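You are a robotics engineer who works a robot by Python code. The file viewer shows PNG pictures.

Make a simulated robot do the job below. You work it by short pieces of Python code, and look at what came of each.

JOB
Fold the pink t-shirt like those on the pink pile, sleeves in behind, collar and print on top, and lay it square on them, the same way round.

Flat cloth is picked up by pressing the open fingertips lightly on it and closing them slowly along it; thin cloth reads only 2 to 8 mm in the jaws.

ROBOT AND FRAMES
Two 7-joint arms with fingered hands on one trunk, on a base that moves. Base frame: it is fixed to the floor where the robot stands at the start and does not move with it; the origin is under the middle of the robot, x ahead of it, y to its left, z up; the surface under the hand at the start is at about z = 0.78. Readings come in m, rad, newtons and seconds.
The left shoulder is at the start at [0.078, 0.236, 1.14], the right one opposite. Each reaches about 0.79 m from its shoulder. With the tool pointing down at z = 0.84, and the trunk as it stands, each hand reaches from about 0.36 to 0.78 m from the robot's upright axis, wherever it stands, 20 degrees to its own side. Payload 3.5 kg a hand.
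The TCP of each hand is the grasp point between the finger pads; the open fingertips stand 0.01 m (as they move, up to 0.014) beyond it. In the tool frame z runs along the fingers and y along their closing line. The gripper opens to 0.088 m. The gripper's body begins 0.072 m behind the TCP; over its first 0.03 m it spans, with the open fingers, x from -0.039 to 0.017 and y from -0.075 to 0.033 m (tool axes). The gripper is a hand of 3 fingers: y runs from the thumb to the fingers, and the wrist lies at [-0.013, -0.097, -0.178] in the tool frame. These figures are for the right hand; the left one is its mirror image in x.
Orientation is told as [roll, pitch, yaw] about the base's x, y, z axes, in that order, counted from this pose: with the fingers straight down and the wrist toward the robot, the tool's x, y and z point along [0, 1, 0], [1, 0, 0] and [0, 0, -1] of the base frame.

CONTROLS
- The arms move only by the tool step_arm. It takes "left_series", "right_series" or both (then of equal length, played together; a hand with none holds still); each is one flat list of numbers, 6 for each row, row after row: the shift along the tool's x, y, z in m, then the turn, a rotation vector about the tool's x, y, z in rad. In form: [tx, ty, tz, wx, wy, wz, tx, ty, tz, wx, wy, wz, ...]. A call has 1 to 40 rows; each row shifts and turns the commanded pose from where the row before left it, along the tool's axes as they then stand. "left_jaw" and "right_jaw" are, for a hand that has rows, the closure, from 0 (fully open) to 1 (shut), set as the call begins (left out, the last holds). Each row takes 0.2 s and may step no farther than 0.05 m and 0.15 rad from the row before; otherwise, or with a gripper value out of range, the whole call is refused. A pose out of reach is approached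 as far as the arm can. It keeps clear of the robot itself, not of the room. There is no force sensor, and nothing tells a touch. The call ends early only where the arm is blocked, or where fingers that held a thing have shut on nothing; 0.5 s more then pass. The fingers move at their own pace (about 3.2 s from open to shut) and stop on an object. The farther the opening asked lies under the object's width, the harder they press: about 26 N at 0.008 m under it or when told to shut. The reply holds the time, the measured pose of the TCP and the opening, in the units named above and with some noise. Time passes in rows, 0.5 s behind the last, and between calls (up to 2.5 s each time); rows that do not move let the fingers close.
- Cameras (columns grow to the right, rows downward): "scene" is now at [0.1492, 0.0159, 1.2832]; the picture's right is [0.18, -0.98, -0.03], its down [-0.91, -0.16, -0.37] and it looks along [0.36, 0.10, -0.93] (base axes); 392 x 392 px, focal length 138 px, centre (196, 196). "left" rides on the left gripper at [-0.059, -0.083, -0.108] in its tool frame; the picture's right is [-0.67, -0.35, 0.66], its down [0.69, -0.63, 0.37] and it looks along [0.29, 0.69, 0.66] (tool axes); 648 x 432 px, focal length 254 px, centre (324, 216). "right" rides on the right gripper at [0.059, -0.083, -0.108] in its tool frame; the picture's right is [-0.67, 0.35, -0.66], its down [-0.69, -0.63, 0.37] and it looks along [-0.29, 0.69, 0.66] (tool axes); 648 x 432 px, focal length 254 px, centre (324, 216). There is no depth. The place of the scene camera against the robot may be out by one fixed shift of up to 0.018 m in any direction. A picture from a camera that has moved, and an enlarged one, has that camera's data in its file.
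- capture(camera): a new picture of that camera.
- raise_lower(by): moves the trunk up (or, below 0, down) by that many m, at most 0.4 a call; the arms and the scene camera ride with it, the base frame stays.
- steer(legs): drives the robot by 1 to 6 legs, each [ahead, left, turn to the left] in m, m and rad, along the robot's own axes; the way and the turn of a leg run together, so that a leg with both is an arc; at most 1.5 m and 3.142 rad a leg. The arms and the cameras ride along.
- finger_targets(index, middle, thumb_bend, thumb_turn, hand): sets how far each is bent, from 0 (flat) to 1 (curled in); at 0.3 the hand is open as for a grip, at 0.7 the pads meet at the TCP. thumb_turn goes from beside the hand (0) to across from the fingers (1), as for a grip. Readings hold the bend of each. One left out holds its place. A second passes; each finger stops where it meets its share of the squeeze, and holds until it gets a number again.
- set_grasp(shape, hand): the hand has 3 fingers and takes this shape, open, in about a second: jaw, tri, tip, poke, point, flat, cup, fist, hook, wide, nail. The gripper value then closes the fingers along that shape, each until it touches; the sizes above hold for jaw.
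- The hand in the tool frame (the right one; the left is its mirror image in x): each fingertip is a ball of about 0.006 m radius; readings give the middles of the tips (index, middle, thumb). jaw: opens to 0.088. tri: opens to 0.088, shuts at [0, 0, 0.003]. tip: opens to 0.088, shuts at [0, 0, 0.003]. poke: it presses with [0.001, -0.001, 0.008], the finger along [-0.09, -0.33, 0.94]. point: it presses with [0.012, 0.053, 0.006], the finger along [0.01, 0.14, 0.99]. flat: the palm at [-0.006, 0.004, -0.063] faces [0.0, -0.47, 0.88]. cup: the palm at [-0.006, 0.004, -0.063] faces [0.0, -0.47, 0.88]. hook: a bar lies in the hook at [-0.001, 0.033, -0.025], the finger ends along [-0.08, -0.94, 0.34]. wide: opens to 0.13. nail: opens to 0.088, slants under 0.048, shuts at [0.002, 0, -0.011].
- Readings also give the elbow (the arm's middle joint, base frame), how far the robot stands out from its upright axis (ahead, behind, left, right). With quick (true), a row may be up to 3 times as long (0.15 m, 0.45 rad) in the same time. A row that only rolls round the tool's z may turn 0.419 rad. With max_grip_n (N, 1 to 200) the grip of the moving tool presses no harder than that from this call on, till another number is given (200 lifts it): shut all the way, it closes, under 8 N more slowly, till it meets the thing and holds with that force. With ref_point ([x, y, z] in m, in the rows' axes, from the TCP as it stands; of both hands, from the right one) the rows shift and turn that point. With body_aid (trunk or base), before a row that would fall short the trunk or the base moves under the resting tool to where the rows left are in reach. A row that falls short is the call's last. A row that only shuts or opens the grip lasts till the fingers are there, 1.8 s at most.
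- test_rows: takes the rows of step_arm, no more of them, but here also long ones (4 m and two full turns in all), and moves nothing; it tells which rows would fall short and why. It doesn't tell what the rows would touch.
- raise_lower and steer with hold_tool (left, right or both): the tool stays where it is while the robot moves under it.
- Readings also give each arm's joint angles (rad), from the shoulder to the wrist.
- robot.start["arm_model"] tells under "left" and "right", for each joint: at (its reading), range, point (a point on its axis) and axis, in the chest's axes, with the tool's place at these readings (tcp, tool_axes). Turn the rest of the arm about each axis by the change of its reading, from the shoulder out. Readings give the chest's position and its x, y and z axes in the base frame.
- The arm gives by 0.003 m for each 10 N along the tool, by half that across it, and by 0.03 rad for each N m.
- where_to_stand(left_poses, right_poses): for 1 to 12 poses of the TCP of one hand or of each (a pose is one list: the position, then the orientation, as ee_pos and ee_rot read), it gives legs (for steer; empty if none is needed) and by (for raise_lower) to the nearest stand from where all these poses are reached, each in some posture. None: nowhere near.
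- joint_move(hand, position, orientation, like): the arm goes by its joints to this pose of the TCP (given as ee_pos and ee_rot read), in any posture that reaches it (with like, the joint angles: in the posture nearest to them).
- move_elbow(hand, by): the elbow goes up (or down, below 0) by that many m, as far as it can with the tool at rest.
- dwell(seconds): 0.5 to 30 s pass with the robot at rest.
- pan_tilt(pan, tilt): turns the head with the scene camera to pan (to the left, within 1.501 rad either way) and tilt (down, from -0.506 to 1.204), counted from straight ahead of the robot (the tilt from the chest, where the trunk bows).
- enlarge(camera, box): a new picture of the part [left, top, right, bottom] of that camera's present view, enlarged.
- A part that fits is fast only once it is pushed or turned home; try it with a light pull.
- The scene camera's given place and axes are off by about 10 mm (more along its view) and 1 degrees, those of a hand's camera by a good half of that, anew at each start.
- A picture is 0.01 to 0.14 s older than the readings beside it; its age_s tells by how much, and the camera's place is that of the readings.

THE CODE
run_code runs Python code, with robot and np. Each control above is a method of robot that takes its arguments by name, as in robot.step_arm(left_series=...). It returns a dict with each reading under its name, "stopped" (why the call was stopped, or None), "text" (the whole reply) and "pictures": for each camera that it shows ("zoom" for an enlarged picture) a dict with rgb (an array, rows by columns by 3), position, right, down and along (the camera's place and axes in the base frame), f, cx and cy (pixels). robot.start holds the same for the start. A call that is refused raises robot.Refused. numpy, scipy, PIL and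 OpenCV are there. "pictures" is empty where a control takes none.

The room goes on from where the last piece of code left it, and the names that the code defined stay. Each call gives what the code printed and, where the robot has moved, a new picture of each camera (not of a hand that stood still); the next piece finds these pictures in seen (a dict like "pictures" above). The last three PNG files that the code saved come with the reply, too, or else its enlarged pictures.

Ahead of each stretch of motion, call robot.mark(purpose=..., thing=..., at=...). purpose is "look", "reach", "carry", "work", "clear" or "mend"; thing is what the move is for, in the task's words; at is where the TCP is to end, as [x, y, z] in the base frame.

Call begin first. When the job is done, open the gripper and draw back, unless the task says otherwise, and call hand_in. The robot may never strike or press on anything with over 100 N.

Request:
begin()

```text
The code runs in /workdir/runs/start0.
t: 0.0
left_ee_pos: [0.5206, 0.2295, 1.0695]
left_ee_rot: [0.0, 0.002, 0.0]
left_finger_gap: 0.0877
left_shape: jaw
left_bend: [0.3, 0.3, 0.3, 0.97]
left_fingertips: [[-0.0048, 0.0496, 0.0028], [0.0088, 0.049, 0.0034], [-0.0009, -0.0499, 0.0012]]
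left_joint angles: [1.299, 1.243, -0.67, 2.028, 1.796, -1.918, 1.616]
left_elbow: [0.272, 0.468, 1.15]
right_ee_pos: [0.5172, -0.193, 1.0189]
right_ee_rot: [0.0, 0.002, 0.0]
right_finger_gap: 0.0876
right_shape: jaw
right_bend: [0.3, 0.3, 0.3, 0.97]
right_fingertips: [[0.0048, 0.0486, 0.0022], [-0.0096, 0.0507, 0.0034], [-0.0002, -0.0496, 0.0016]]
right_joint angles: [1.693, 1.311, -1.339, 2.101, -2.403, 1.489, -2.297]
right_elbow: [0.274, -0.455, 1.217]
trunk travel left (down, up): [-0.212, 0.242]
robot x, y, heading: [-0.0028, -0.0027, 0.001]
stands out: [0.58, 0.23, 0.54, 0.52]
chest position: [0.0208, 0.0001, 1.1344]
chest axes: [[0.9873, 0.0, -0.1588], [0.0, 1.0, -0.0001], [0.1588, 0.0001, 0.9873]]
head pan, tilt: [0.187, 1.033]
at 0 s; pictures: scene, right, left
```

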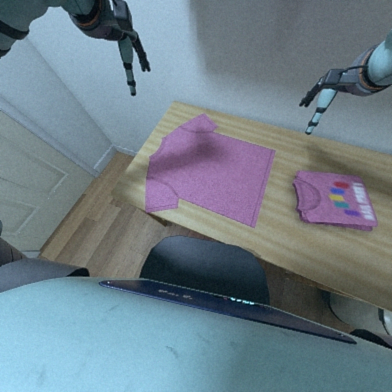

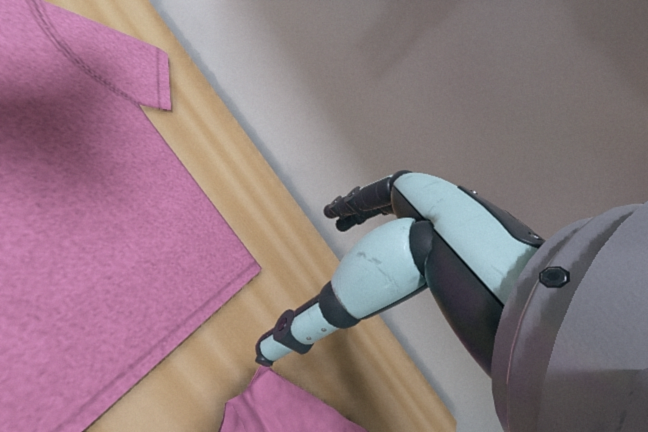

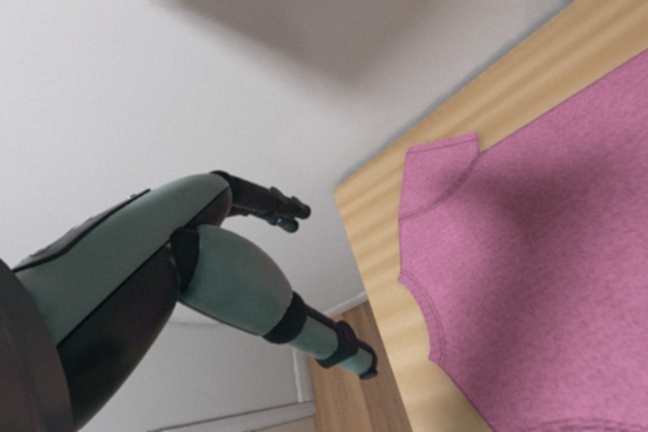

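```python
import numpy as np, cv2
from PIL import Image
print(robot.start.keys())
for k,p in robot.start['pictures'].items():
    print(k,{a:b for a,b in p.items() if a!='rgb'})
print(robot.start['arm_model'])
r1=robot.enlarge(camera='scene',box=[130,95,290,255])
r2=robot.enlarge(camera='scene',box=[280,150,392,262])
for r in (r1,r2):
    p=r['pictures']['zoom'];print({a:b for a,b in p.items() if a!='rgb'},p['rgb'].shape)
```

```text
dict_keys(['stopped', 'text', 't', 'left_ee_pos', 'left_ee_rot', 'left_finger_gap', 'left_shape', 'left_bend', 'left_fingertips', 'left_joint angles', 'left_elbow', 'right_ee_pos', 'right_ee_rot', 'right_finger_gap', 'right_shape', 'right_bend', 'right_fingertips', 'right_joint angles', 'right_elbow', 'trunk travel left (down, up)', 'robot x, y, heading', 'stands out', 'chest position', 'chest axes', 'head pan, tilt', 'pictures', 'arm_model'])
scene {'position': array([0.1492, 0.0159, 1.2832]), 'right': array([ 0.1833, -0.9826, -0.0294]), 'down': array([-0.9144, -0.1595, -0.3721]), 'along': array([ 0.3609,  0.0951, -0.9277]), 'f': 137.7, 'cx': 196.0, 'cy': 196.0, 'age_s': 0.084}
right {'position': array([ 0.4346, -0.1334,  1.1259]), 'right': array([ 0.3484, -0.6691,  0.6564]), 'down': array([-0.6295, -0.686 , -0.3652]), 'along': array([ 0.6946, -0.286 , -0.6602]), 'f': 254.1, 'cx': 324.0, 'cy': 216.0, 'age_s': 0.097}
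left {'position': array([0.4378, 0.1706, 1.1776]), 'right': array([-0.3482, -0.6709, -0.6547]), 'down': array([-0.6296,  0.6848, -0.367 ]), 'along': array([ 0.6945,  0.2845, -0.6609]), 'f': 254.1, 'cx': 324.0, 'cy': 216.0, 'age_s': 0.065}
{'left': {'at': [1.29783, 1.24267, -0.67038, 2.02842, 1.79612, -1.91777, 1.61548], 'range': [[-1.15192, 2.96706], [-0.40143, 2.56563], [-2.56563, 2.56563], [0.03491, 2.51327], [-2.86234, 2.86234], [-2.86234, 2.86234], [-3.00197, 3.00197]], 'point': [[0.036, 0.1729, 0.0008], [0.0551, 0.236, 0.0147], [0.1062, 0.31, 0.0229], [0.2455, 0.4675, 0.0558], [0.303, 0.4052, 0.1006], [0.3754, 0.242, 0.1776], [0.4152, 0.242, 0.1396]], 'axis': [[0.001, -0.9553, -0.2956], [0.2664, -0.2847, 0.9209], [-0.5655, -0.8198, -0.0898], [0.4461, -0.2124, -0.8694], [-0.3725, 0.8392, -0.3961], [-0.9595, 0.0383, -0.2792], [-0.7225, -0.0001, 0.6914]], 'slides': [False, False, False, False, False, False, False], 'tcp': [0.4997, 0.2294, 0.0177], 'tool_axes': [[-0.0003, 1.0, -0.0002], [0.987, 0.0003, 0.1609], [0.1609, -0.0002, -0.987]]}, 'right': {'at': [1.69332, 1.31074, -1.33814, 2.10068, -2.40402, 1.48877, -2.29668], 'range': [[-1.15192, 2.96706], [-0.40143, 2.56563], [-2.56563, 2.56563], [0.03491, 2.51327], [-2.86234, 2.86234], [-2.86234, 2.86234], [-3.00197, 3.00197]], 'point': [[0.036, -0.1731, 0.0007], [0.0557, -0.2339, 0.0221], [0.1032, -0.3053, 0.0505], [0.2369, -0.4548, 0.1215], [0.2996, -0.3827, 0.1302], [0.3803, -0.2059, 0.127], [0.4201, -0.2059, 0.089]], 'axis': [[-0.001, -0.9554, 0.2954], [0.1254, -0.2932, -0.9478], [0.5261, -0.7903, 0.3141], [-0.316, 0.1612, 0.935], [0.4154, 0.9095, -0.0164], [-0.0864, 0.5747, -0.8138], [0.7226, 0.0001, -0.6913]], 'slides': [False, False, False, False, False, False, False], 'tcp': [0.5046, -0.1932, -0.0329], 'tool_axes':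 [[-0.0002, 1.0, -0.0001], [0.987, 0.0002, 0.161], [0.161, 0.0, -0.987]]}}
{'position': array([0.1492, 0.0159, 1.2832]), 'right': array([ 0.1833, -0.9826, -0.0294]), 'down': array([-0.9144, -0.1595, -0.3721]), 'along': array([ 0.3609,  0.0951, -0.9277]), 'f': 337.4, 'cx': 161.7, 'cy': 247.4, 'age_s': 0.084} (392, 392, 3)
{'position': array([0.1492, 0.0159, 1.2832]), 'right': array([ 0.1833, -0.9826, -0.0294]), 'down': array([-0.9144, -0.1595, -0.3721]), 'along': array([ 0.3609,  0.0951, -0.9277]), 'f': 482.0, 'cx': -294.0, 'cy': 161.0, 'age_s': 0.084} (392, 392, 3)
at 0 s; pictures: 002_zoom.png, 003_zoom.png
```

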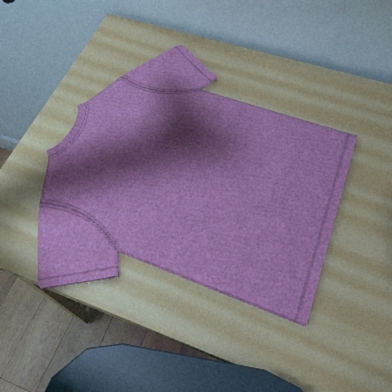

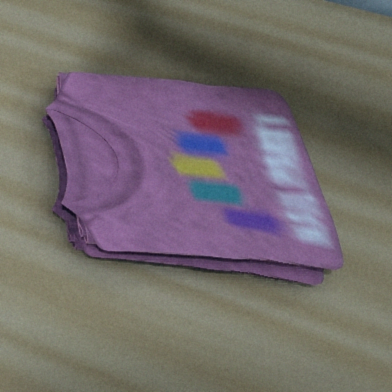

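```python
def ray(p,u,v):
    d=p['along']+p['right']*(u-p['cx'])/p['f']+p['down']*(v-p['cy'])/p['f']
    return d/np.linalg.norm(d)
def hit(p,u,v,z=0.78):
    d=ray(p,u,v);return p['position']+d*(z-p['position'][2])/d[2]
def proj(p,P):
    q=np.asarray(P)-p['position'];w=q@p['along']
    return np.stack([p['cx']+p['f']*(q@p['right'])/w,p['cy']+p['f']*(q@p['down'])/w],-1)
def ortho(p,x0=0.2,x1=0.8,y0=-0.65,y1=0.5,z=0.78,res=0.001,grid=0.05):
    xs=np.arange(x1,x0,-res);ys=np.arange(y1,y0,-res)
    X,Y=np.meshgrid(xs,ys,indexing='ij')
    P=np.stack([X,Y,np.full_like(X,z)],-1)
    uv=proj(p,P).astype(np.float32)
    w=(P-p['position'])@p['along']
    uv[w<0.01]=-100
    im=cv2.remap(np.ascontiguousarray(p['rgb']),uv[...,0]-0.5,uv[...,1]-0.5,cv2.INTER_CUBIC)
    if grid:
        o=im.copy()
        for x in np.arange(np.ceil(x0/grid)*grid,x1,grid):
            r=int(round((x1-x)/res));cv2.line(o,(0,r),(im.shape[1],r),(255,255,255),1)
        for y in np.arange(np.ceil(y0/grid)*grid,y1,grid):
            c=int(round((y1-y)/res));cv2.line(o,(c,0),(c,im.shape[0]),(255,255,255),1)
        im=cv2.addWeighted(im,0.75,o,0.25,0)
        for x in np.arange(np.ceil(x0/grid)*grid,x1,grid):
            r=int(round((x1-x)/res));cv2.putText(im,'%.2f'%x,(0,r),0,0.4,(255,255,0),1)
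        for y in np.arange(np.ceil(y0/grid)*grid,y1,grid):
            c=int(round((y1-y)/res));cv2.putText(im,'%.2f'%y,(c-15,12),0,0.4,(255,255,0),1)
    return im
def save(im,n): Image.fromarray(im).save(n)
S=robot.start['pictures']
save(ortho(S['scene']),'a.png');save(ortho(S['left']),'b.png');save(ortho(S['right']),'c.png')
```

```text
at 0 s; pictures: a.png, b.png, c.png
```

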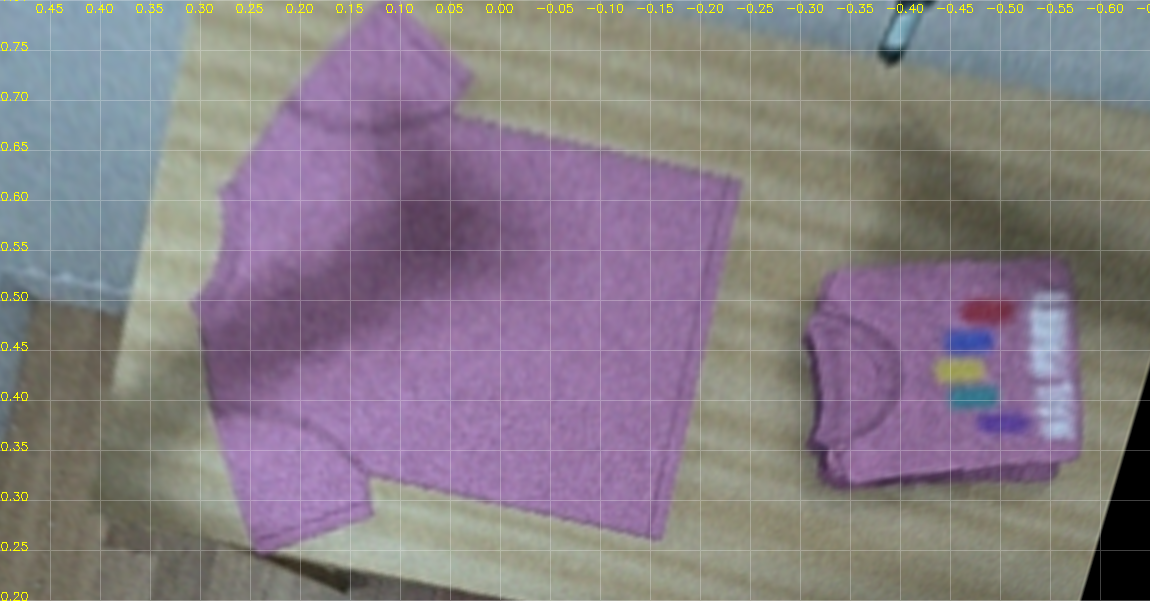

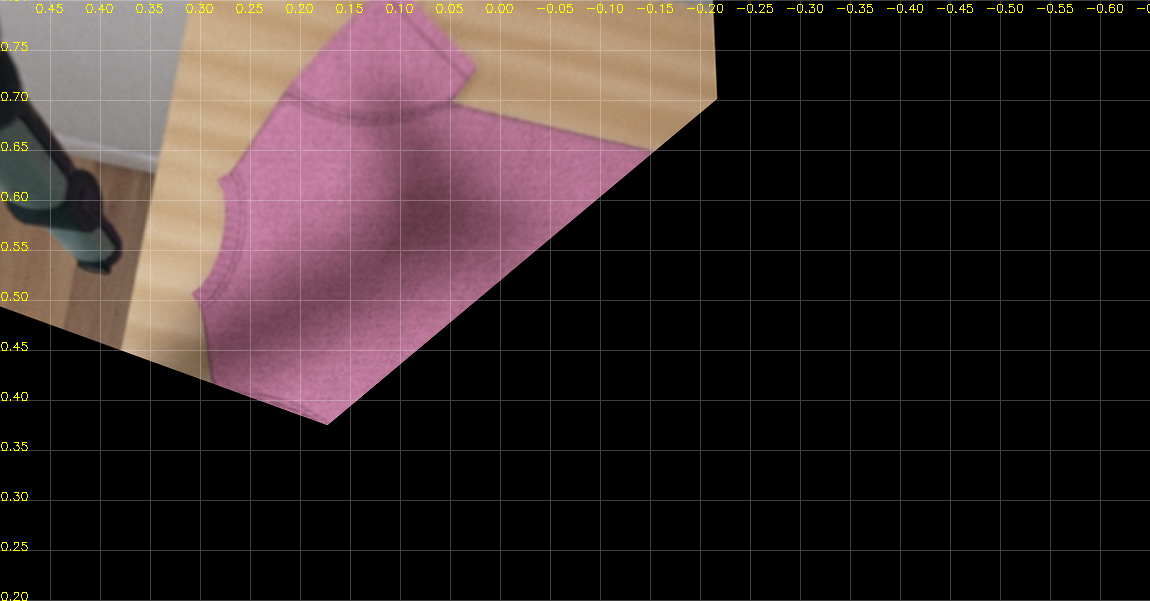

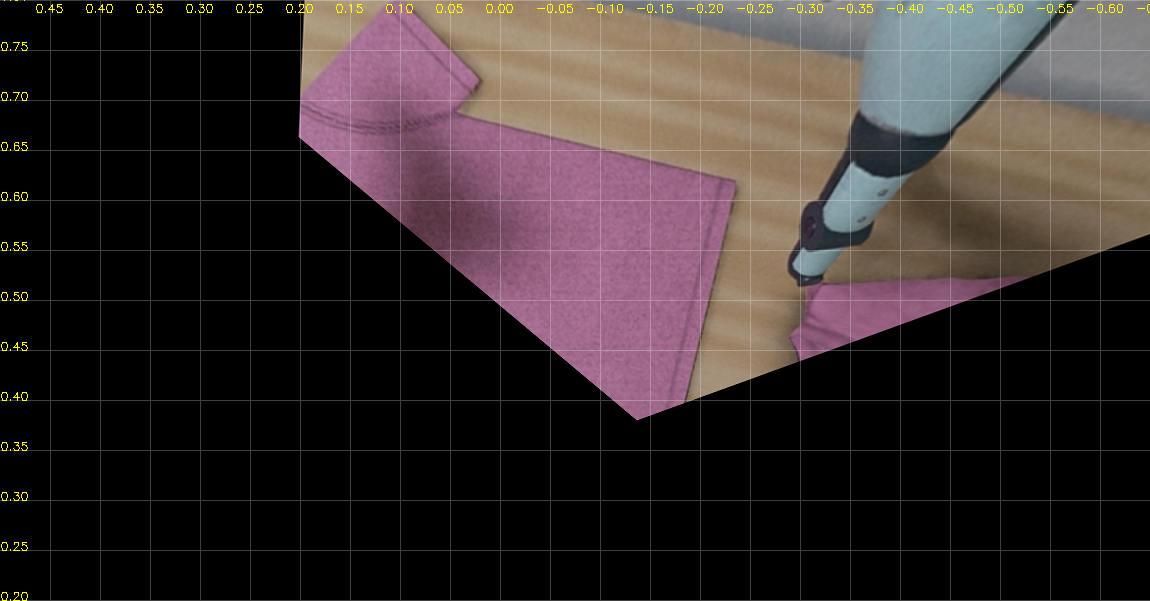

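```python
def zoom(cam,box):
    return robot.enlarge(camera=cam,box=list(box))['pictures']['zoom']
def mosaic(box,cam='scene',step=66,**kw):
    # list of zooms -> one big picture at 6x
    l,t,r,b=box
    nx=int(np.ceil((r-l)/step));ny=int(np.ceil((b-t)/step))
    l=min(l,392-nx*step);t=min(t,392-ny*step)
    rows=[];first=None
    for j in range(ny):
        row=[]
        for i in range(nx):
            z=zoom(cam,[l+i*step,t+j*step,l+(i+1)*step,t+(j+1)*step])
            if first is None:first=z
            row.append(z['rgb'])
        rows.append(np.hstack(row))
    p=dict(first);p['rgb']=np.vstack(rows);return p
M0=mosaic([128,100,392,232+0])
print(M0['rgb'].shape,M0['f'],M0['cx'],M0['cy'])
save(M0['rgb'],'a.png')
save(ortho(M0,0.2,0.86,-0.3,0.42,res=0.0007),'b.png')
save(ortho(M0,0.25,0.6,-0.65,-0.25,z=0.80,res=0.0004),'c.png')
```

```text
(784, 1568, 3) 818.0 403.9 570.2
at 0 s; pictures: a.png, b.png, c.png
```

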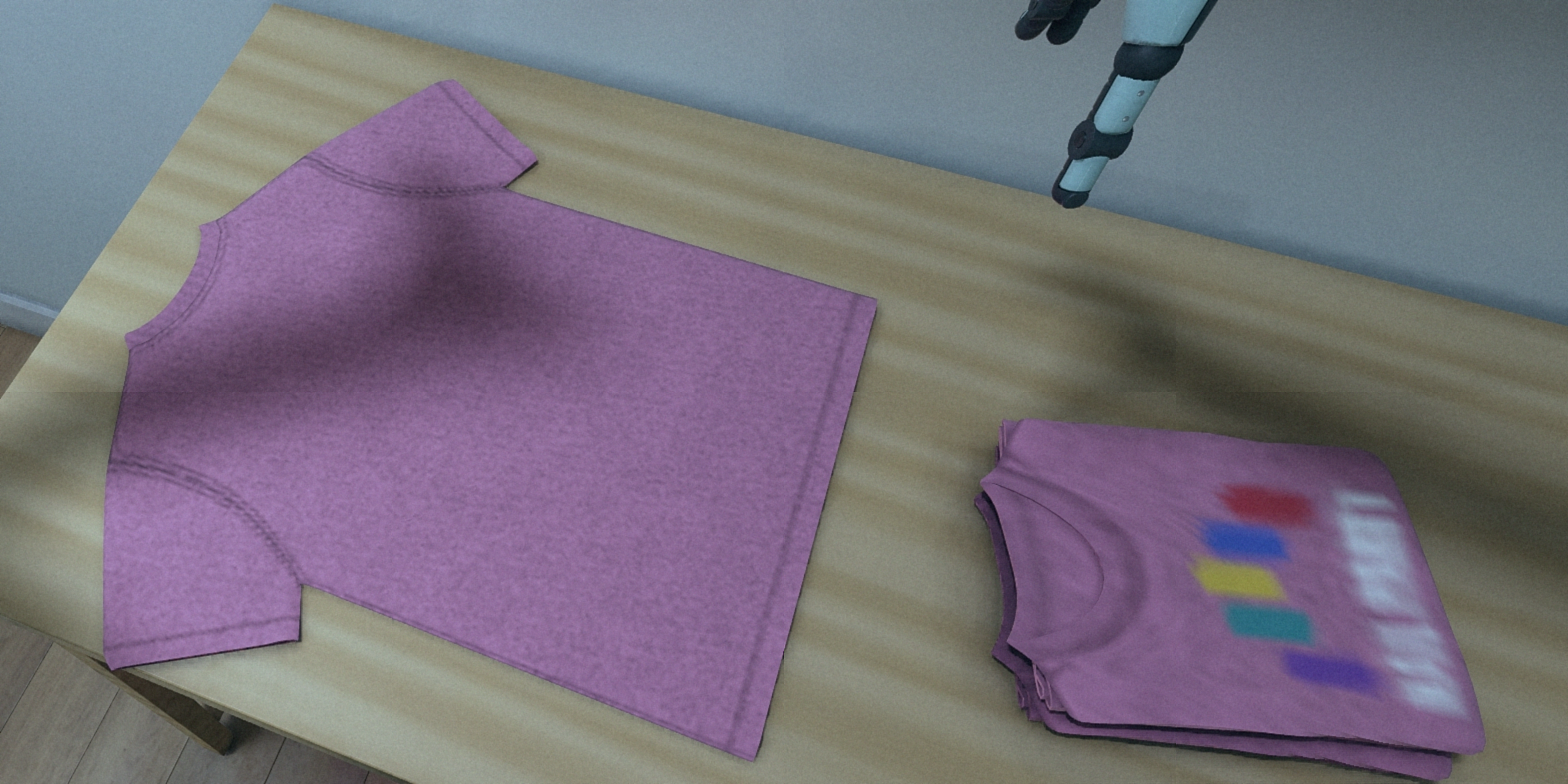

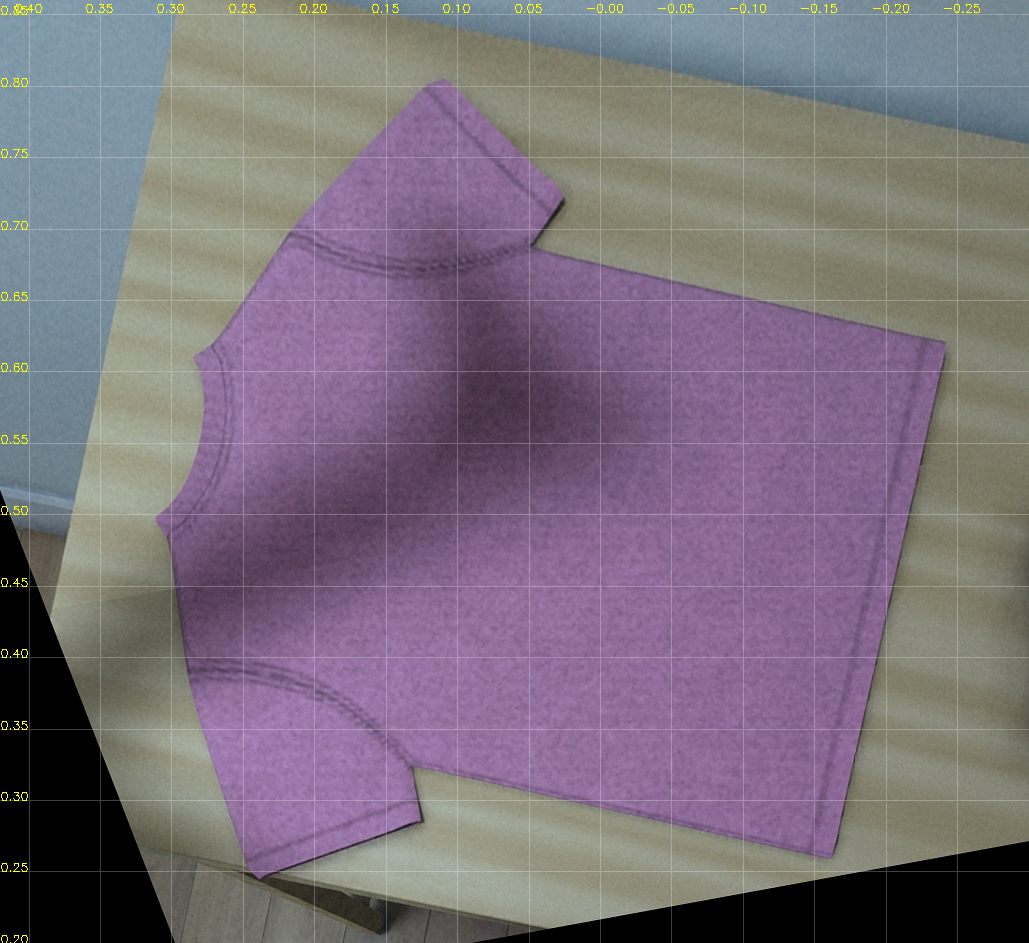

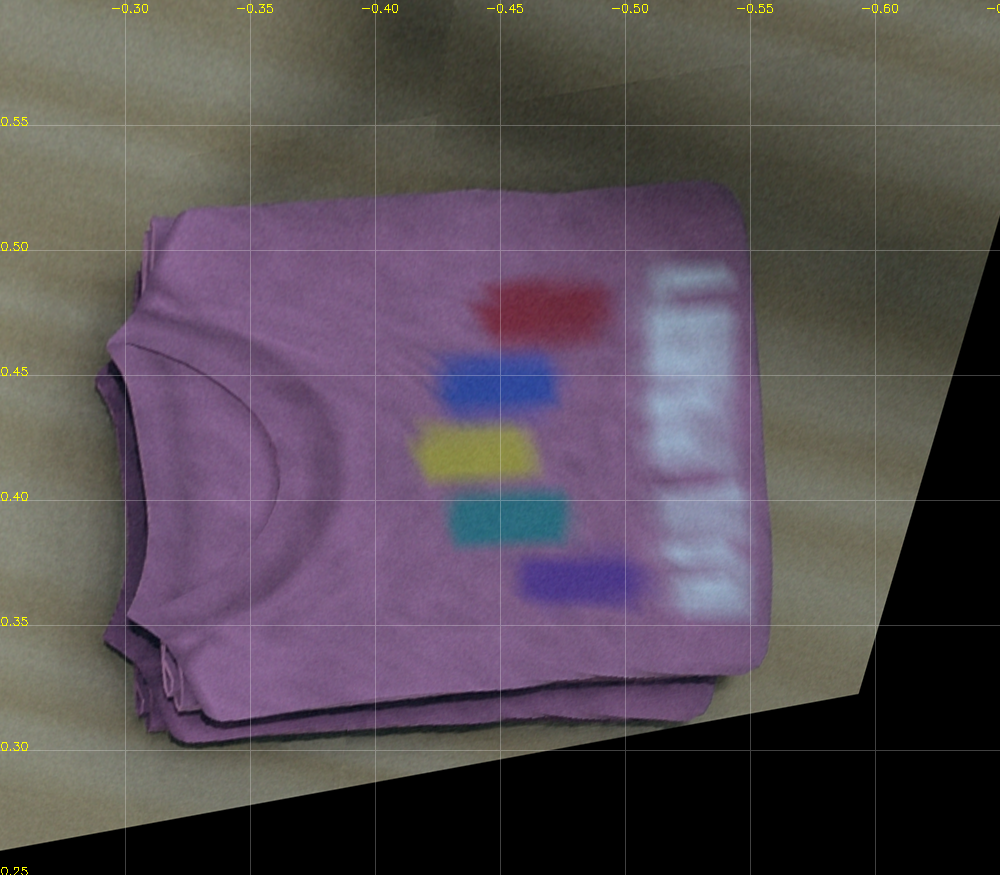

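```python
import time,datetime
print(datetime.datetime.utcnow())
Ma=mosaic([0,130,392,392],step=131)
save(Ma['rgb'],'a.png')
z=zoom('scene',[285,165,325,230]);save(cv2.resize(z['rgb'],None,fx=2,fy=2,interpolation=cv2.INTER_CUBIC),'b.png')
pts=dict(hemF=(878,299),hemN=(755,761),pitF=(507,189),pitN=(302,584),cuffFlow=(538,160),cuffFtop=(453,79),cuffNlow=(300,641),cuffNtop=(110,669),colF=(201,226),colN=(125,334),shF=(308,154),shN=(108,460))
PT={k:hit(M0,*v,z=0.783) for k,v in pts.items()}
for k,v in PT.items():print(k,v.round(3))
for k,v in dict(farL=(274,4),farR=(1568,322),nearA=(0,617),nearB=(410,782),left=(0,400)).items():print(k,hit(M0,*v).round(3))
```

```text
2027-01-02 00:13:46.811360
Traceback (most recent call last):
  File "code4", line 4, in <module>
    Ma=mosaic([0,130,392,392],step=131)
  File "code3", line 13, in mosaic
    z=zoom(cam,[l+i*step,t+j*step,l+(i+1)*step,t+(j+1)*step])
  File "code3", line 3, in zoom
    return robot.enlarge(camera=cam,box=list(box))['pictures']['zoom']
           ~~~~~~~~~~~~~^^^^^^^^^^^^^^^^^^^^^^^^^^
Refused: -1 is not a number from 0 to 392
at 0 s; pictures: none, as the robot has not moved
```

```python
Ma=mosaic([0,132,390,392],step=130)
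save(Ma['rgb'],'a.png')
z=zoom('scene',[280,165,346,231]);save(cv2.resize(z['rgb'],None,fx=2,fy=2,interpolation=cv2.INTER_CUBIC),'b.png')
pts=dict(hemF=(878,299),hemN=(755,761),pitF=(507,189),pitN=(302,584),cuffFlow=(538,160),cuffFtop=(453,79),cuffNlow=(300,641),cuffNtop=(110,669),colF=(201,226),colN=(125,334),shF=(308,154),shN=(108,460))
PT={k:hit(M0,*v,z=0.783) for k,v in pts.items()}
for k,v in PT.items():print(k,v.round(3))
for k,v in dict(farL=(274,4),farR=(1568,322),nearA=(0,617),nearB=(410,782),left=(0,400)).items():print(k,hit(M0,*v).round(3))
save(cv2.resize(S['right']['rgb'],None,fx=2,fy=2,interpolation=cv2.INTER_CUBIC),'c.png')
```

```text
hemF [ 0.618 -0.241  0.783]
hemN [ 0.259 -0.161  0.783]
pitF [0.684 0.046 0.783]
pitN [0.323 0.131 0.783]
cuffFlow [0.719 0.025 0.783]
cuffFtop [0.802 0.109 0.783]
cuffNlow [0.284 0.124 0.783]
cuffNtop [0.245 0.239 0.783]
colF [0.608 0.282 0.783]
colN [0.496 0.31  0.783]
shF [0.697 0.214 0.783]
shN [0.39  0.288 0.783]
farL [0.879 0.289 0.78 ]
farR [ 0.677 -0.721  0.78 ]
nearA [0.267 0.323 0.78 ]
nearB [0.211 0.039 0.78 ]
left [0.427 0.385 0.78 ]
at 0 s; pictures: a.png, b.png, c.png
```

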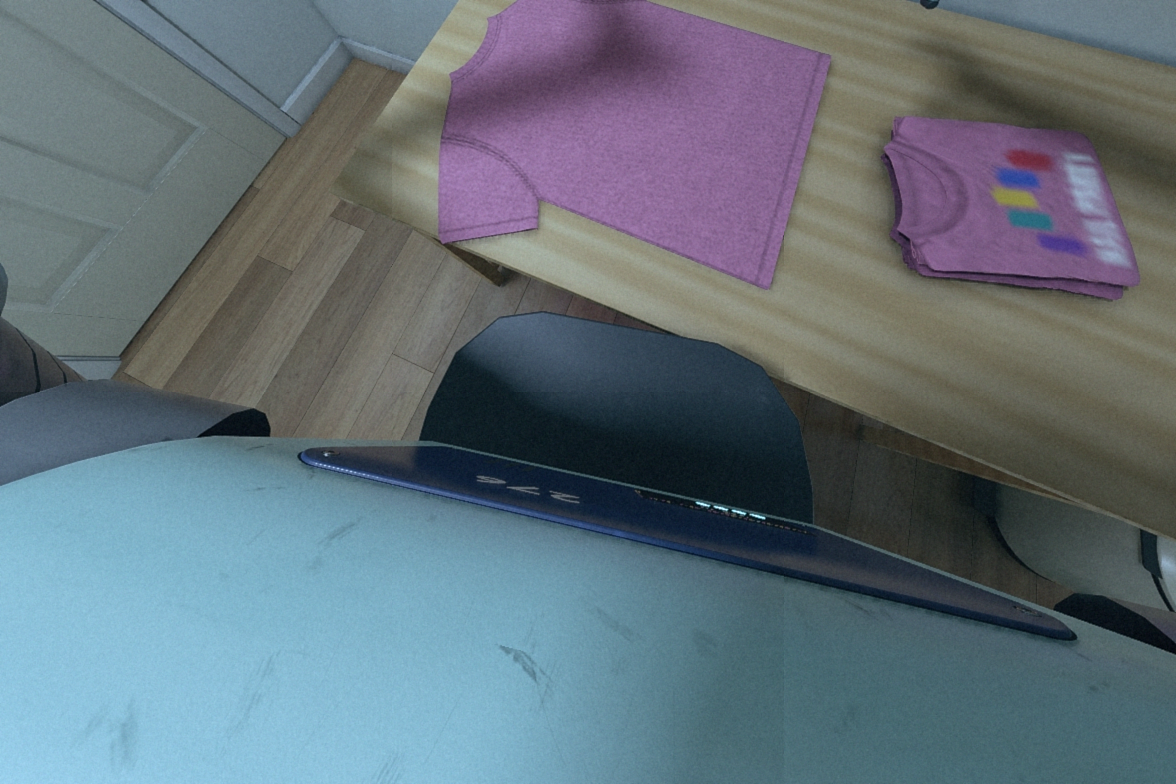

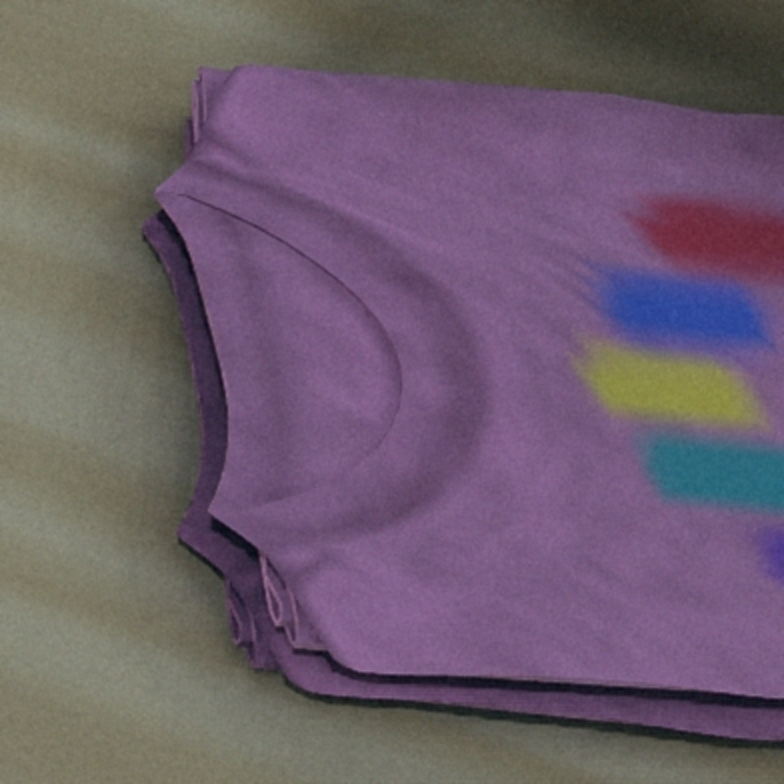

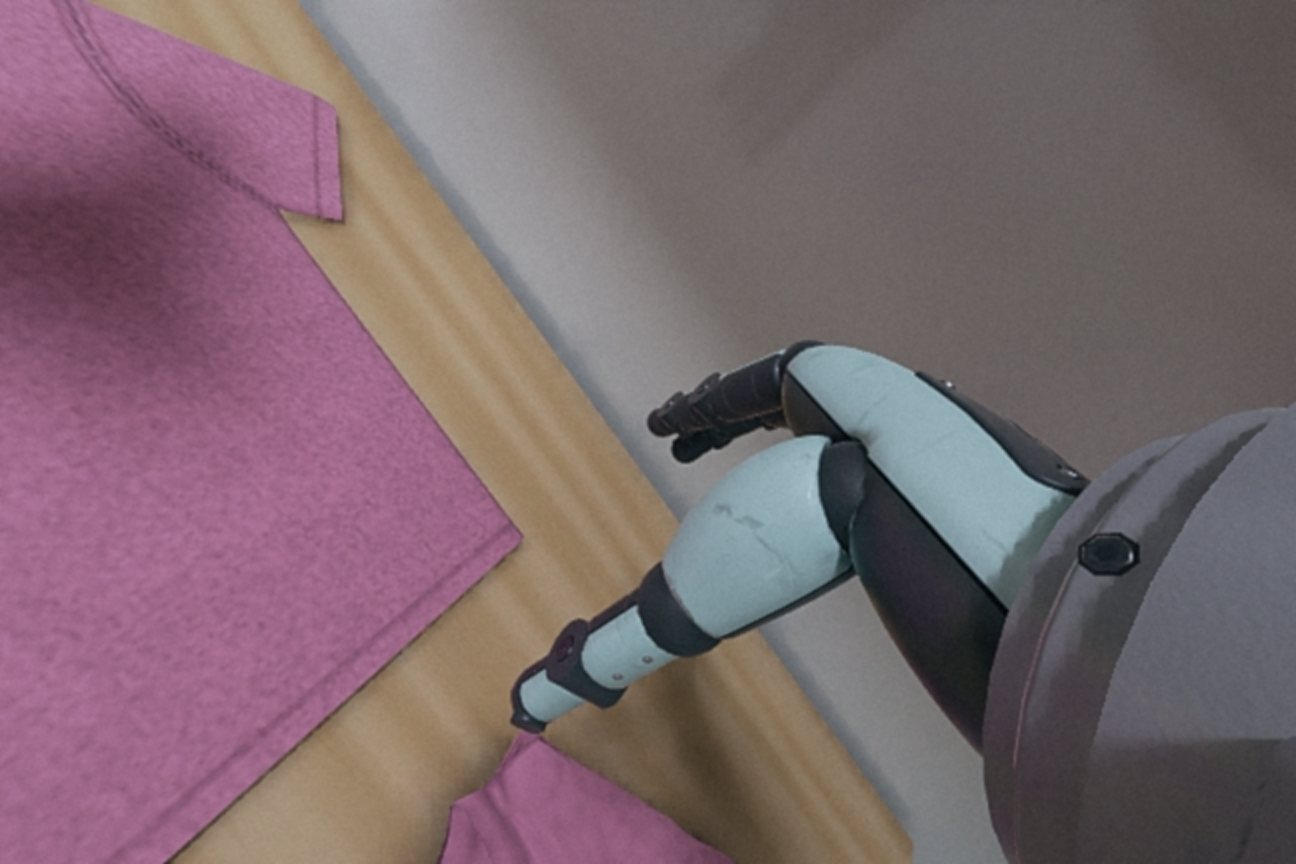

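```python
from scipy.spatial.transform import Rotation as Rot, Slerp
from scipy.optimize import least_squares
AM=robot.start['arm_model']
R0=np.array([[0,1,0],[1,0,0],[0,0,-1.]]).T
def rpy2R(r): return Rot.from_euler('xyz',r).as_matrix()@R0
def R2rpy(R): return Rot.from_matrix(R@R0.T).as_euler('xyz')
def rodr(a,t):
    K=np.array([[0,-a[2],a[1]],[a[2],0,-a[0]],[-a[1],a[0],0]]);return np.eye(3)+np.sin(t)*K+(1-np.cos(t))*K@K
MD={}
for h in ('left','right'):
    m=AM[h];ax=np.array(m['axis']);ax/=np.linalg.norm(ax,axis=1)[:,None]
    MD[h]=dict(at=np.array(m['at']),rg=np.array(m['range']),pt=np.array(m['point']),ax=ax,tcp=np.array(m['tcp']),R=Rot.from_matrix(np.array(m['tool_axes']).T).as_matrix())
def fk(h,q,ch):
    m=MD[h];R=np.array(ch[1]);t=np.array(ch[0]);P=[];A=[]
    for i in range(7):
        P.append(R@m['pt'][i]+t);A.append(R@m['ax'][i])
        Ri=rodr(m['ax'][i],q[i]-m['at'][i]);t=t+R@(m['pt'][i]-Ri@m['pt'][i]);R=R@Ri
    return R@m['tcp']+t,R@m['R'],np.array(P),np.array(A)
def chest(r): return (np.array(r['chest position']),np.array(r['chest axes']).T)
CH0=chest(robot.start)
for h in MD:
    p,R,P,A=fk(h,MD[h]['at'],CH0);print(h,p.round(4),R2rpy(R).round(3));print(P.round(3));print(A.round(2))
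def ik(h,p,R,q0,ch,it=60,mar=0.03):
    q=np.array(q0,float);rg=MD[h]['rg']
    for k in range(it):
        pp,RR,P,A=fk(h,q,ch)
        e=np.r_[p-pp,0.3*Rot.from_matrix(R@RR.T).as_rotvec()]
        if np.linalg.norm(e)<2e-4:break
        J=np.vstack([np.cross(A,pp-P).T,0.3*A.T])
        W=np.ones(7)
        for _ in range(3):
            Jw=J*W;dq=W*(Jw.T@np.linalg.solve(Jw@Jw.T+1e-4*np.eye(6),e))
            bad=((q+dq>rg[:,1]-mar)&(dq>0)|(q+dq<rg[:,0]+mar)&(dq<0))&(W>0.5)
            if not bad.any():break
            W[bad]=0.05
        s=min(1,0.3/max(1e-9,np.abs(dq).max()));q=np.clip(q+s*dq,rg[:,0]+mar,rg[:,1]-mar)
    return q,np.linalg.norm(e),P
print(hit(Ma,1000,490,0.3),hit(Ma,1000,490,0.0),hit(Ma,1100,590,0.0),hit(Ma,1170,560,0.3))
print('leg',hit(Ma,500,284,0),'base',hit(Ma,540,312,0.25),hit(Ma,720,343,0.25))
r=robot.test_rows(left_series=[0,-0.22,0.28,0,0,0]);print(r['text'])
r=robot.test_rows(right_series=[0.03,-0.24,0.23,0,0,0]);print(r['text'])
r=robot.test_rows(left_series=[-0.15,0.24,0.28,0,0,0]);print(r['text'])
```

```text
left [0.517  0.2295 1.0725] [-0.    -0.002  0.   ]
[[0.056 0.173 1.129]
 [0.078 0.236 1.14 ]
 [0.129 0.31  1.14 ]
 [0.272 0.468 1.15 ]
 [0.336 0.405 1.186]
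 [0.42  0.242 1.25 ]
 [0.453 0.242 1.206]]
[[-0.05 -0.96 -0.29]
 [ 0.41 -0.28  0.87]
 [-0.57 -0.82  0.  ]
 [ 0.3  -0.21 -0.93]
 [-0.43  0.84 -0.33]
 [-0.99  0.04 -0.12]
 [-0.6  -0.    0.8 ]]
right [ 0.5138 -0.1931  1.0218] [-0.    -0.002  0.   ]
[[ 0.056 -0.173  1.129]
 [ 0.079 -0.234  1.147]
 [ 0.131 -0.305  1.168]
 [ 0.274 -0.455  1.217]
 [ 0.337 -0.383  1.215]
 [ 0.416 -0.206  1.199]
 [ 0.45  -0.206  1.156]]
[[ 0.05 -0.96  0.29]
 [-0.03 -0.29 -0.96]
 [ 0.57 -0.79  0.23]
 [-0.16  0.16  0.97]
 [ 0.41  0.91 -0.08]
 [-0.21  0.57 -0.79]
 [ 0.6   0.   -0.8 ]]
[ 0.05873279 -0.77745624  0.3       ] [ 0.03112888 -1.01952995  0.        ] [-0.13142651 -1.21111575  0.        ] [ 0.00401213 -1.05690579  0.3       ]
leg [0.30323308 0.3683818  0.        ] base [0.22576264 0.18637358 0.25      ] [ 0.23366042 -0.24231876  0.25      ]
left hand would fall short: row 1 (row 1: joint 4 at its end (1 is at the shoulder); short by 0.154 m and 0.0 rad; the last pose is in reach with the trunk moved by 0.05 m; with body_aid the robot looks for a place from which the rows are in reach)
left fingertips at the last pose, as now bent (base frame): [[0.348, 0.224, 0.789], [0.349, 0.238, 0.788], [0.249, 0.229, 0.79]]
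right hand would fall short: row 1 (row 1: joint 4, 5 at its end (1 is at the shoulder); short by 0.173 m and 0.0 rad; the last pose is in reach with the trunk moved by 0.05 m; with body_aid the robot looks for a place from which the rows are in reach)
right fingertips at the last pose, as now bent (base frame): [[0.325, -0.158, 0.788], [0.326, -0.172, 0.787], [0.226, -0.163, 0.789]]
left hand would fall short: row 1 (row 1: the arm is stretched; short by 0.043 m and 0.0 rad; the last pose is in reach with the trunk moved by -0.15 m; with body_aid the robot looks for a place from which the rows are in reach)
left fingertips at the last pose, as now bent (base frame): [[0.808, 0.074, 0.789], [0.809, 0.088, 0.788], [0.709, 0.079, 0.79]]
at 0 s; pictures: scene
```

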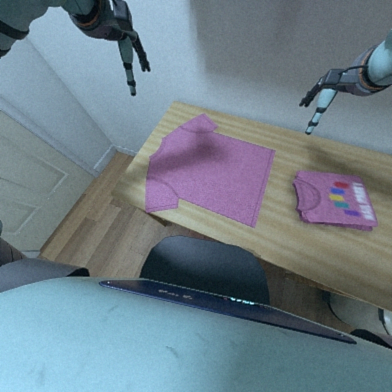

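```python
O=(PT['hemF']+PT['hemN'])[:2]/2
cc=(PT['colF']+PT['colN'])[:2]/2
U=(cc-O)/np.linalg.norm(cc-O);V=np.array([U[1],-U[0]]);TH=np.arctan2(V[1],V[0])
print(O,U,V,np.degrees(TH))
def W(u,v,z=0.78): return np.r_[O+u*U+v*V,z]
def UV(p): d=np.asarray(p)[:2]-O;return np.array([d@U,d@V])
for k,v in PT.items():print(k,UV(v).round(3))
print('robot',UV([-.003,-.003]))
def Rz(a): return Rot.from_euler('z',a).as_matrix()
def RS(yaw=0,tilt=0,roll=0):
    # orientation in shirt frame, degrees; tilt>0: fingers point to the far side (+v); roll>0: fingers point to +u
    return Rz(TH)@Rot.from_euler('x',roll,degrees=True).as_matrix()@Rot.from_euler('y',-tilt,degrees=True).as_matrix()@Rz(np.radians(yaw))@R0
def chest_at(u,v,hd=0,dz=0):
    Rr=Rz(TH+np.radians(hd));b=W(u,v,0)
    return (b+Rr@(CH0[0]-np.array([-.0028,-.0027,0]))+[0,0,dz],Rr@CH0[1])
def chk(h,poses,ch,q=None,n=6,verbose=True):
    q=MD[h]['at'].copy() if q is None else q
    p0,Rp,_,_=fk(h,q,ch);out=[]
    for p,R in poses:
        sl=Slerp([0,1],Rot.from_matrix([Rp,R]));em=0
        for s in np.linspace(0,1,n+1)[1:]:
            q,e,P=ik(h,p0+(p-p0)*s,sl(s).as_matrix(),q,ch);em=max(em,e)
        p0,Rp=p,R;out.append(em)
        if verbose:print(h,UV(p).round(3),round(p[2],3),'err %.3f'%em,q.round(2),'elb',UV(P[3]).round(2),round(P[3][2],2))
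    return q,out
ch=chest_at(0.19,-0.475)
chk('left',[(W(.37,.25,.86),RS()),(W(.37,.25,.79),RS()),(W(.37,.1,.91),RS(0,10)),(W(.37,-.02,.80),RS(0,25))],ch)
chk('right',[(W(.025,.16,.86),RS()),(W(.025,.16,.79),RS()),(W(.025,.1,.84),RS(0,10)),(W(.025,.06,.80),RS(0,25))],ch)
for v0 in (-0.475,-0.53,-0.58):
    print(v0);ch=chest_at(0.19,v0)
    chk('left',[(W(.37,-.25,.86),RS()),(W(.37,-.25,.79),RS()),(W(.37,-.1,.91),RS(0,-20)),(W(.37,.02,.80),RS(0,-40))],ch)
    chk('right',[(W(.025,-.16,.86),RS()),(W(.025,-.16,.79),RS()),(W(.025,-.1,.84),RS(0,-20)),(W(.025,-.06,.80),RS(0,-40))],ch)
```

```text
[ 0.43884933 -0.20104581] [0.22219277 0.97500276] [ 0.97500276 -0.22219277] -12.837857594720841
hemF [0.001 0.184]
hemN [-0.001 -0.184]
pitF [0.295 0.184]
pitN [ 0.298 -0.187]
cuffFlow [0.283 0.223]
cuffFtop [0.383 0.285]
cuffNlow [ 0.282 -0.223]
cuffNtop [ 0.386 -0.287]
colF [0.508 0.057]
colN [ 0.511 -0.057]
shF [0.462 0.159]
shN [ 0.466 -0.156]
robot [ 0.09491949 -0.47480866]
left [0.37 0.25] 0.86 err 0.000 [ 1.29  0.51 -0.81  0.84  1.08 -1.2   0.89] elb [ 0.49 -0.11] 1.05
left [0.37 0.25] 0.79 err 0.000 [ 1.25  0.41 -0.85  0.63  1.01 -0.97  0.77] elb [ 0.46 -0.12] 1.03
left [0.37 0.1 ] 0.91 err 0.000 [ 0.95  0.89 -0.75  1.93  0.99 -1.63  1.54] elb [ 0.61 -0.19] 1.02
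left [ 0.37 -0.02] 0.8 err 0.000 [ 0.47  0.9  -0.95  2.23  0.12 -1.49  1.82] elb [ 0.64 -0.3 ] 0.94
right [0.025 0.16 ] 0.86 err 0.000 [ 1.44  0.88 -1.42  1.48 -2.54  1.14 -2.28] elb [-0.19 -0.13] 1.11
right [0.025 0.16 ] 0.79 err 0.000 [ 1.32  0.79 -1.43  1.36 -2.63  1.02 -2.21] elb [-0.17 -0.13] 1.07
right [0.025 0.1  ] 0.84 err 0.023 [ 2.01  0.79 -2.39  1.82 -2.83  0.84 -1.11] elb [-0.17 -0.13] 1.21
right [0.025 0.06 ] 0.8 err 0.102 [ 2.09  0.3  -2.54  1.9  -2.83  1.24 -0.63] elb [ 0.01 -0.11] 1.23
-0.475
left [ 0.37 -0.25] 0.86 err 0.164 [-0.89 -0.37 -0.63  2.48 -0.01 -1.47  0.09] elb [ 0.29 -0.62] 0.95
left [ 0.37 -0.25] 0.79 err 0.151 [-0.88 -0.37 -0.39  2.48  0.17 -1.25 -0.03] elb [ 0.29 -0.62] 0.95
left [ 0.37 -0.1 ] 0.91 err 0.081 [ 0.49 -0.37  0.18  2.34  0.69 -2.83  0.87] elb [ 0.32 -0.31] 0.87
left [0.37 0.02] 0.8 err 0.064 [ 0.87 -0.23  0.48  1.43  0.69 -2.69  0.94] elb [ 0.34 -0.21] 0.91
right [ 0.025 -0.16 ] 0.86 err 0.076 [ 2.38  0.39 -2.54  2.48 -2.83  1.2  -0.49] elb [ 0.01 -0.14] 1.32
right [ 0.025 -0.16 ] 0.79 err 0.075 [ 2.29 -0.06 -2.54  2.47 -2.83  1.22 -0.12] elb [ 0.08 -0.13] 1.23
right [ 0.025 -0.1  ] 0.84 err 0.062 [ 1.97  1.02 -2.21  2.31 -2.44  1.   -1.51] elb [-0.19 -0.15] 1.24
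right [ 0.025 -0.06 ] 0.8 err 0.000 [ 1.85  0.87 -2.17  1.82 -1.63  0.9  -2.24] elb [-0.16 -0.12] 1.21
-0.53
left [ 0.37 -0.25] 0.86 err 0.104 [-0.33 -0.37 -0.34  2.48  0.23 -1.98  0.4 ] elb [ 0.31 -0.57] 0.87
left [ 0.37 -0.25] 0.79 err 0.095 [-0.53 -0.37 -0.27  2.48  0.21 -1.54  0.16] elb [ 0.31 -0.61] 0.89
left [ 0.37 -0.1 ] 0.91 err 0.053 [ 0.73 -0.37  0.38  2.13  0.67 -2.83  0.85] elb [ 0.31 -0.31] 0.9
left [0.37 0.02] 0.8 err 0.035 [ 1.01 -0.05  0.4   1.08  0.7  -2.45  0.91] elb [ 0.38 -0.22] 0.95
right [ 0.025 -0.16 ] 0.86 err 0.037 [ 2.17  0.85 -2.4   2.48 -2.83  1.23 -1.05] elb [-0.13 -0.19] 1.29
right [ 0.025 -0.16 ] 0.79 err 0.062 [ 2.12  0.45 -2.54  2.32 -2.83  1.17 -0.67] elb [-0.03 -0.16] 1.25
right [ 0.025 -0.1  ] 0.84 err 0.046 [ 2.    0.96 -2.24  2.1  -2.22  0.86 -1.66] elb [-0.17 -0.2 ] 1.25
right [ 0.025 -0.06 ] 0.8 err 0.000 [ 1.82  0.79 -2.15  1.57 -1.46  0.96 -2.5 ] elb [-0.14 -0.17] 1.19
-0.58
left [ 0.37 -0.25] 0.86 err 0.052 [-0.06 -0.37 -0.17  2.48  0.37 -2.15  0.5 ] elb [ 0.32 -0.55] 0.85
left [ 0.37 -0.25] 0.79 err 0.045 [-0.28 -0.34 -0.17  2.47  0.27 -1.71  0.29] elb [ 0.33 -0.61] 0.86
left [ 0.37 -0.1 ] 0.91 err 0.014 [ 0.89 -0.37  0.47  1.94  0.68 -2.83  0.88] elb [ 0.3  -0.33] 0.92
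left [0.37 0.02] 0.8 err 0.000 [ 1.24  0.12  0.27  0.57  0.67 -2.06  0.77] elb [ 0.4  -0.23] 1.01
right [ 0.025 -0.16 ] 0.86 err 0.031 [ 1.98  1.07 -2.2   2.36 -2.83  1.27 -1.39] elb [-0.15 -0.25] 1.29
right [ 0.025 -0.16 ] 0.79 err 0.047 [ 1.93  0.8  -2.34  2.19 -2.83  1.19 -1.14] elb [-0.08 -0.21] 1.25
right [ 0.025 -0.1  ] 0.84 err 0.029 [ 1.99  0.91 -2.23  1.9  -2.02  0.79 -1.86] elb [-0.16 -0.24] 1.24
right [ 0.025 -0.06 ] 0.8 err 0.000 [ 1.76  0.71 -2.1   1.29 -1.37  1.08 -2.73] elb [-0.12 -0.21] 1.17
at 0 s; pictures: none, as the robot has not moved
```

```python
def ik(h,p,R,q0,ch,it=40,mar=0.03):
    q=np.array(q0,float);rg=MD[h]['rg'];mid=rg.mean(1);hw=(rg[:,1]-rg[:,0])/2
    for k in range(it):
        pp,RR,P,A=fk(h,q,ch)
        e=np.r_[p-pp,0.3*Rot.from_matrix(R@RR.T).as_rotvec()]
        if np.linalg.norm(e)<2e-4 and k>6:break
        J=np.vstack([np.cross(A,pp-P).T,0.3*A.T])
        Wt=np.ones(7)
        for _ in range(3):
            Jw=J*Wt;dq=Wt*(Jw.T@np.linalg.solve(Jw@Jw.T+1e-4*np.eye(6),e))
            bad=((q+dq>rg[:,1]-mar)&(dq>0)|(q+dq<rg[:,0]+mar)&(dq<0))&(Wt>0.5)
            if not bad.any():break
            Wt[bad]=0.05
        if k<6:
            n=np.linalg.svd(J)[2][-1];x=(q-mid)/hw;g=x**3/hw
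            dq=dq-n*np.clip(0.5*(n@g),-0.05,0.05)
        s=min(1,0.3/max(1e-9,np.abs(dq).max()));q=np.clip(q+s*dq,rg[:,0]+mar,rg[:,1]-mar)
    return q,np.linalg.norm(e),P
ch=chest_at(0.19,-0.475)
ql,_=chk('left',[(W(.37,.25,.86),RS()),(W(.37,.25,.79),RS()),(W(.37,.1,.91),RS(0,10)),(W(.37,-.02,.80),RS(0,25))],ch)
qr,_=chk('right',[(W(.025,.16,.86),RS()),(W(.025,.16,.79),RS()),(W(.025,.1,.84),RS(0,10)),(W(.025,.06,.80),RS(0,25))],ch)
for v0 in (-0.62,-0.65):
    print(v0);ch=chest_at(0.19,v0)
    chk('left',[(W(.37,-.25,.86),RS()),(W(.37,-.25,.79),RS()),(W(.37,-.1,.91),RS(0,-15)),(W(.37,.02,.80),RS(0,-25))],ch,ql)
    chk('right',[(W(.025,-.16,.86),RS()),(W(.025,-.16,.79),RS()),(W(.025,-.1,.84),RS(0,-20)),(W(.025,-.06,.80),RS(0,-35))],ch,qr)
# yaw ranges of left hand, robot at origin of frame
ch=chest_at(0,0)
for z in (0.80,1.08):
  print('z',z)
  for a in (0.3,0.38,0.46,0.54,0.62):
    row=[]
    for l in (0.3,0.15,0,-0.15):
        q0,o=chk('left',[(W(l,a,z),RS(-30))],ch,verbose=False)
        rng=[]
        for sg in (-1,1):
            q=q0.copy();last=None
            for y in range(0,200,10):
                q,e,P=ik('left',W(l,a,z),RS(-30+sg*y),q,ch)
                if e>0.002:break
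                last=-30+sg*y
            rng.append(last)
        row.append(rng)
    print(a,row)
```

```text
left [0.37 0.25] 0.86 err 0.000 [ 1.31  0.54 -0.9   0.85  1.14 -1.17  0.91] elb [ 0.49 -0.11] 1.05
left [0.37 0.25] 0.79 err 0.000 [ 1.25  0.41 -0.83  0.63  1.   -0.97  0.77] elb [ 0.46 -0.12] 1.02
left [0.37 0.1 ] 0.91 err 0.000 [ 0.92  0.85 -0.7   1.93  0.98 -1.66  1.51] elb [ 0.61 -0.19] 1.01
left [ 0.37 -0.02] 0.8 err 0.000 [ 0.23  0.68 -0.66  2.22  0.06 -1.36  1.45] elb [ 0.61 -0.36] 0.89
right [0.025 0.16 ] 0.86 err 0.000 [ 1.66  0.88 -1.77  1.48 -2.37  0.93 -2.06] elb [-0.17 -0.12] 1.16
right [0.025 0.16 ] 0.79 err 0.000 [ 1.56  0.77 -1.84  1.36 -2.46  0.81 -1.92] elb [-0.15 -0.11] 1.13
right [0.025 0.1  ] 0.84 err 0.023 [ 2.01  0.79 -2.39  1.82 -2.83  0.84 -1.11] elb [-0.17 -0.13] 1.21
right [0.025 0.06 ] 0.8 err 0.102 [ 2.09  0.3  -2.54  1.9  -2.83  1.24 -0.63] elb [ 0.01 -0.11] 1.23
-0.62
left [ 0.37 -0.25] 0.86 err 0.010 [ 0.09 -0.37 -0.06  2.48  0.43 -2.19  0.53] elb [ 0.32 -0.55] 0.85
left [ 0.37 -0.25] 0.79 err 0.004 [ 0.07  0.4  -0.4   2.38  0.61 -1.92  1.19] elb [ 0.54 -0.56] 0.85
left [ 0.37 -0.1 ] 0.91 err 0.000 [ 1.04  0.87 -0.71  1.85  1.61 -2.01  1.63] elb [ 0.6  -0.32] 1.03
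left [0.37 0.02] 0.8 err 0.000 [ 1.28  0.49 -0.89  0.77  1.48 -1.55  0.92] elb [ 0.48 -0.26] 1.04
right [ 0.025 -0.16 ] 0.86 err 0.013 [ 2.    0.99 -2.25  2.23 -2.83  1.1  -1.31] elb [-0.18 -0.29] 1.25
right [ 0.025 -0.16 ] 0.79 err 0.041 [ 1.89  0.83 -2.31  2.08 -2.83  1.03 -1.18] elb [-0.16 -0.27] 1.22
right [ 0.025 -0.1  ] 0.84 err 0.004 [ 1.71  0.97 -1.84  1.73 -2.09  1.07 -2.19] elb [-0.19 -0.28] 1.18
right [ 0.025 -0.06 ] 0.8 err 0.000 [ 1.58  0.72 -1.75  1.15 -1.73  1.26 -2.77] elb [-0.13 -0.25] 1.13
-0.65
left [ 0.37 -0.25] 0.86 err 0.000 [ 0.32  0.44 -0.34  2.43  1.01 -2.32  1.48] elb [ 0.54 -0.5 ] 0.86
left [ 0.37 -0.25] 0.79 err 0.000 [ 0.26  0.61 -0.52  2.3   0.72 -1.88  1.42] elb [ 0.59 -0.53] 0.88
left [ 0.37 -0.1 ] 0.91 err 0.000 [ 1.13  0.86 -0.78  1.72  1.59 -1.91  1.53] elb [ 0.59 -0.33] 1.05
left [0.37 0.02] 0.8 err 0.005 [ 1.42  0.3  -0.82  0.27  1.42 -1.41  0.62] elb [ 0.39 -0.28] 1.08
right [ 0.025 -0.16 ] 0.86 err 0.008 [ 1.96  0.99 -2.2   2.13 -2.76  1.04 -1.39] elb [-0.18 -0.32] 1.24
right [ 0.025 -0.16 ] 0.79 err 0.027 [ 1.95  0.79 -2.41  1.99 -2.83  0.9  -1.1 ] elb [-0.18 -0.3 ] 1.19
right [ 0.025 -0.1  ] 0.84 err 0.000 [ 1.72  0.91 -1.85  1.58 -1.99  1.04 -2.29] elb [-0.17 -0.3 ] 1.18
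right [ 0.025 -0.06 ] 0.8 err 0.000 [ 1.56  0.61 -1.73  0.91 -1.7   1.32 -2.93] elb [-0.11 -0.27] 1.11
z 0.8
0.3 [[-220, -20], [None, None], [-220, 50], [-220, 20]]
0.38 [[-220, 120], [-220, 80], [-220, 50], [-180, 30]]
0.46 [[-220, 160], [-220, 90], [-220, 60], [-130, 50]]
0.54 [[-220, 150], [-220, 110], [-130, 80], [-90, 30]]
0.62 [[-80, 110], [-100, 90], [-80, 50], [-40, -20]]
z 1.08
0.3 [[None, None], [None, None], [-150, 40], [-160, 40]]
0.38 [[-80, 70], [-110, 80], [-140, 60], [-160, 50]]
0.46 [[-90, 90], [-110, 80], [-130, 70], [-140, 50]]
0.54 [[-90, 100], [-110, 90], [-130, 70], [-100, 40]]
0.62 [[-90, 110], [-100, 90], [-90, 60], [-60, 0]]
at 0 s; pictures: none, as the robot has not moved
```

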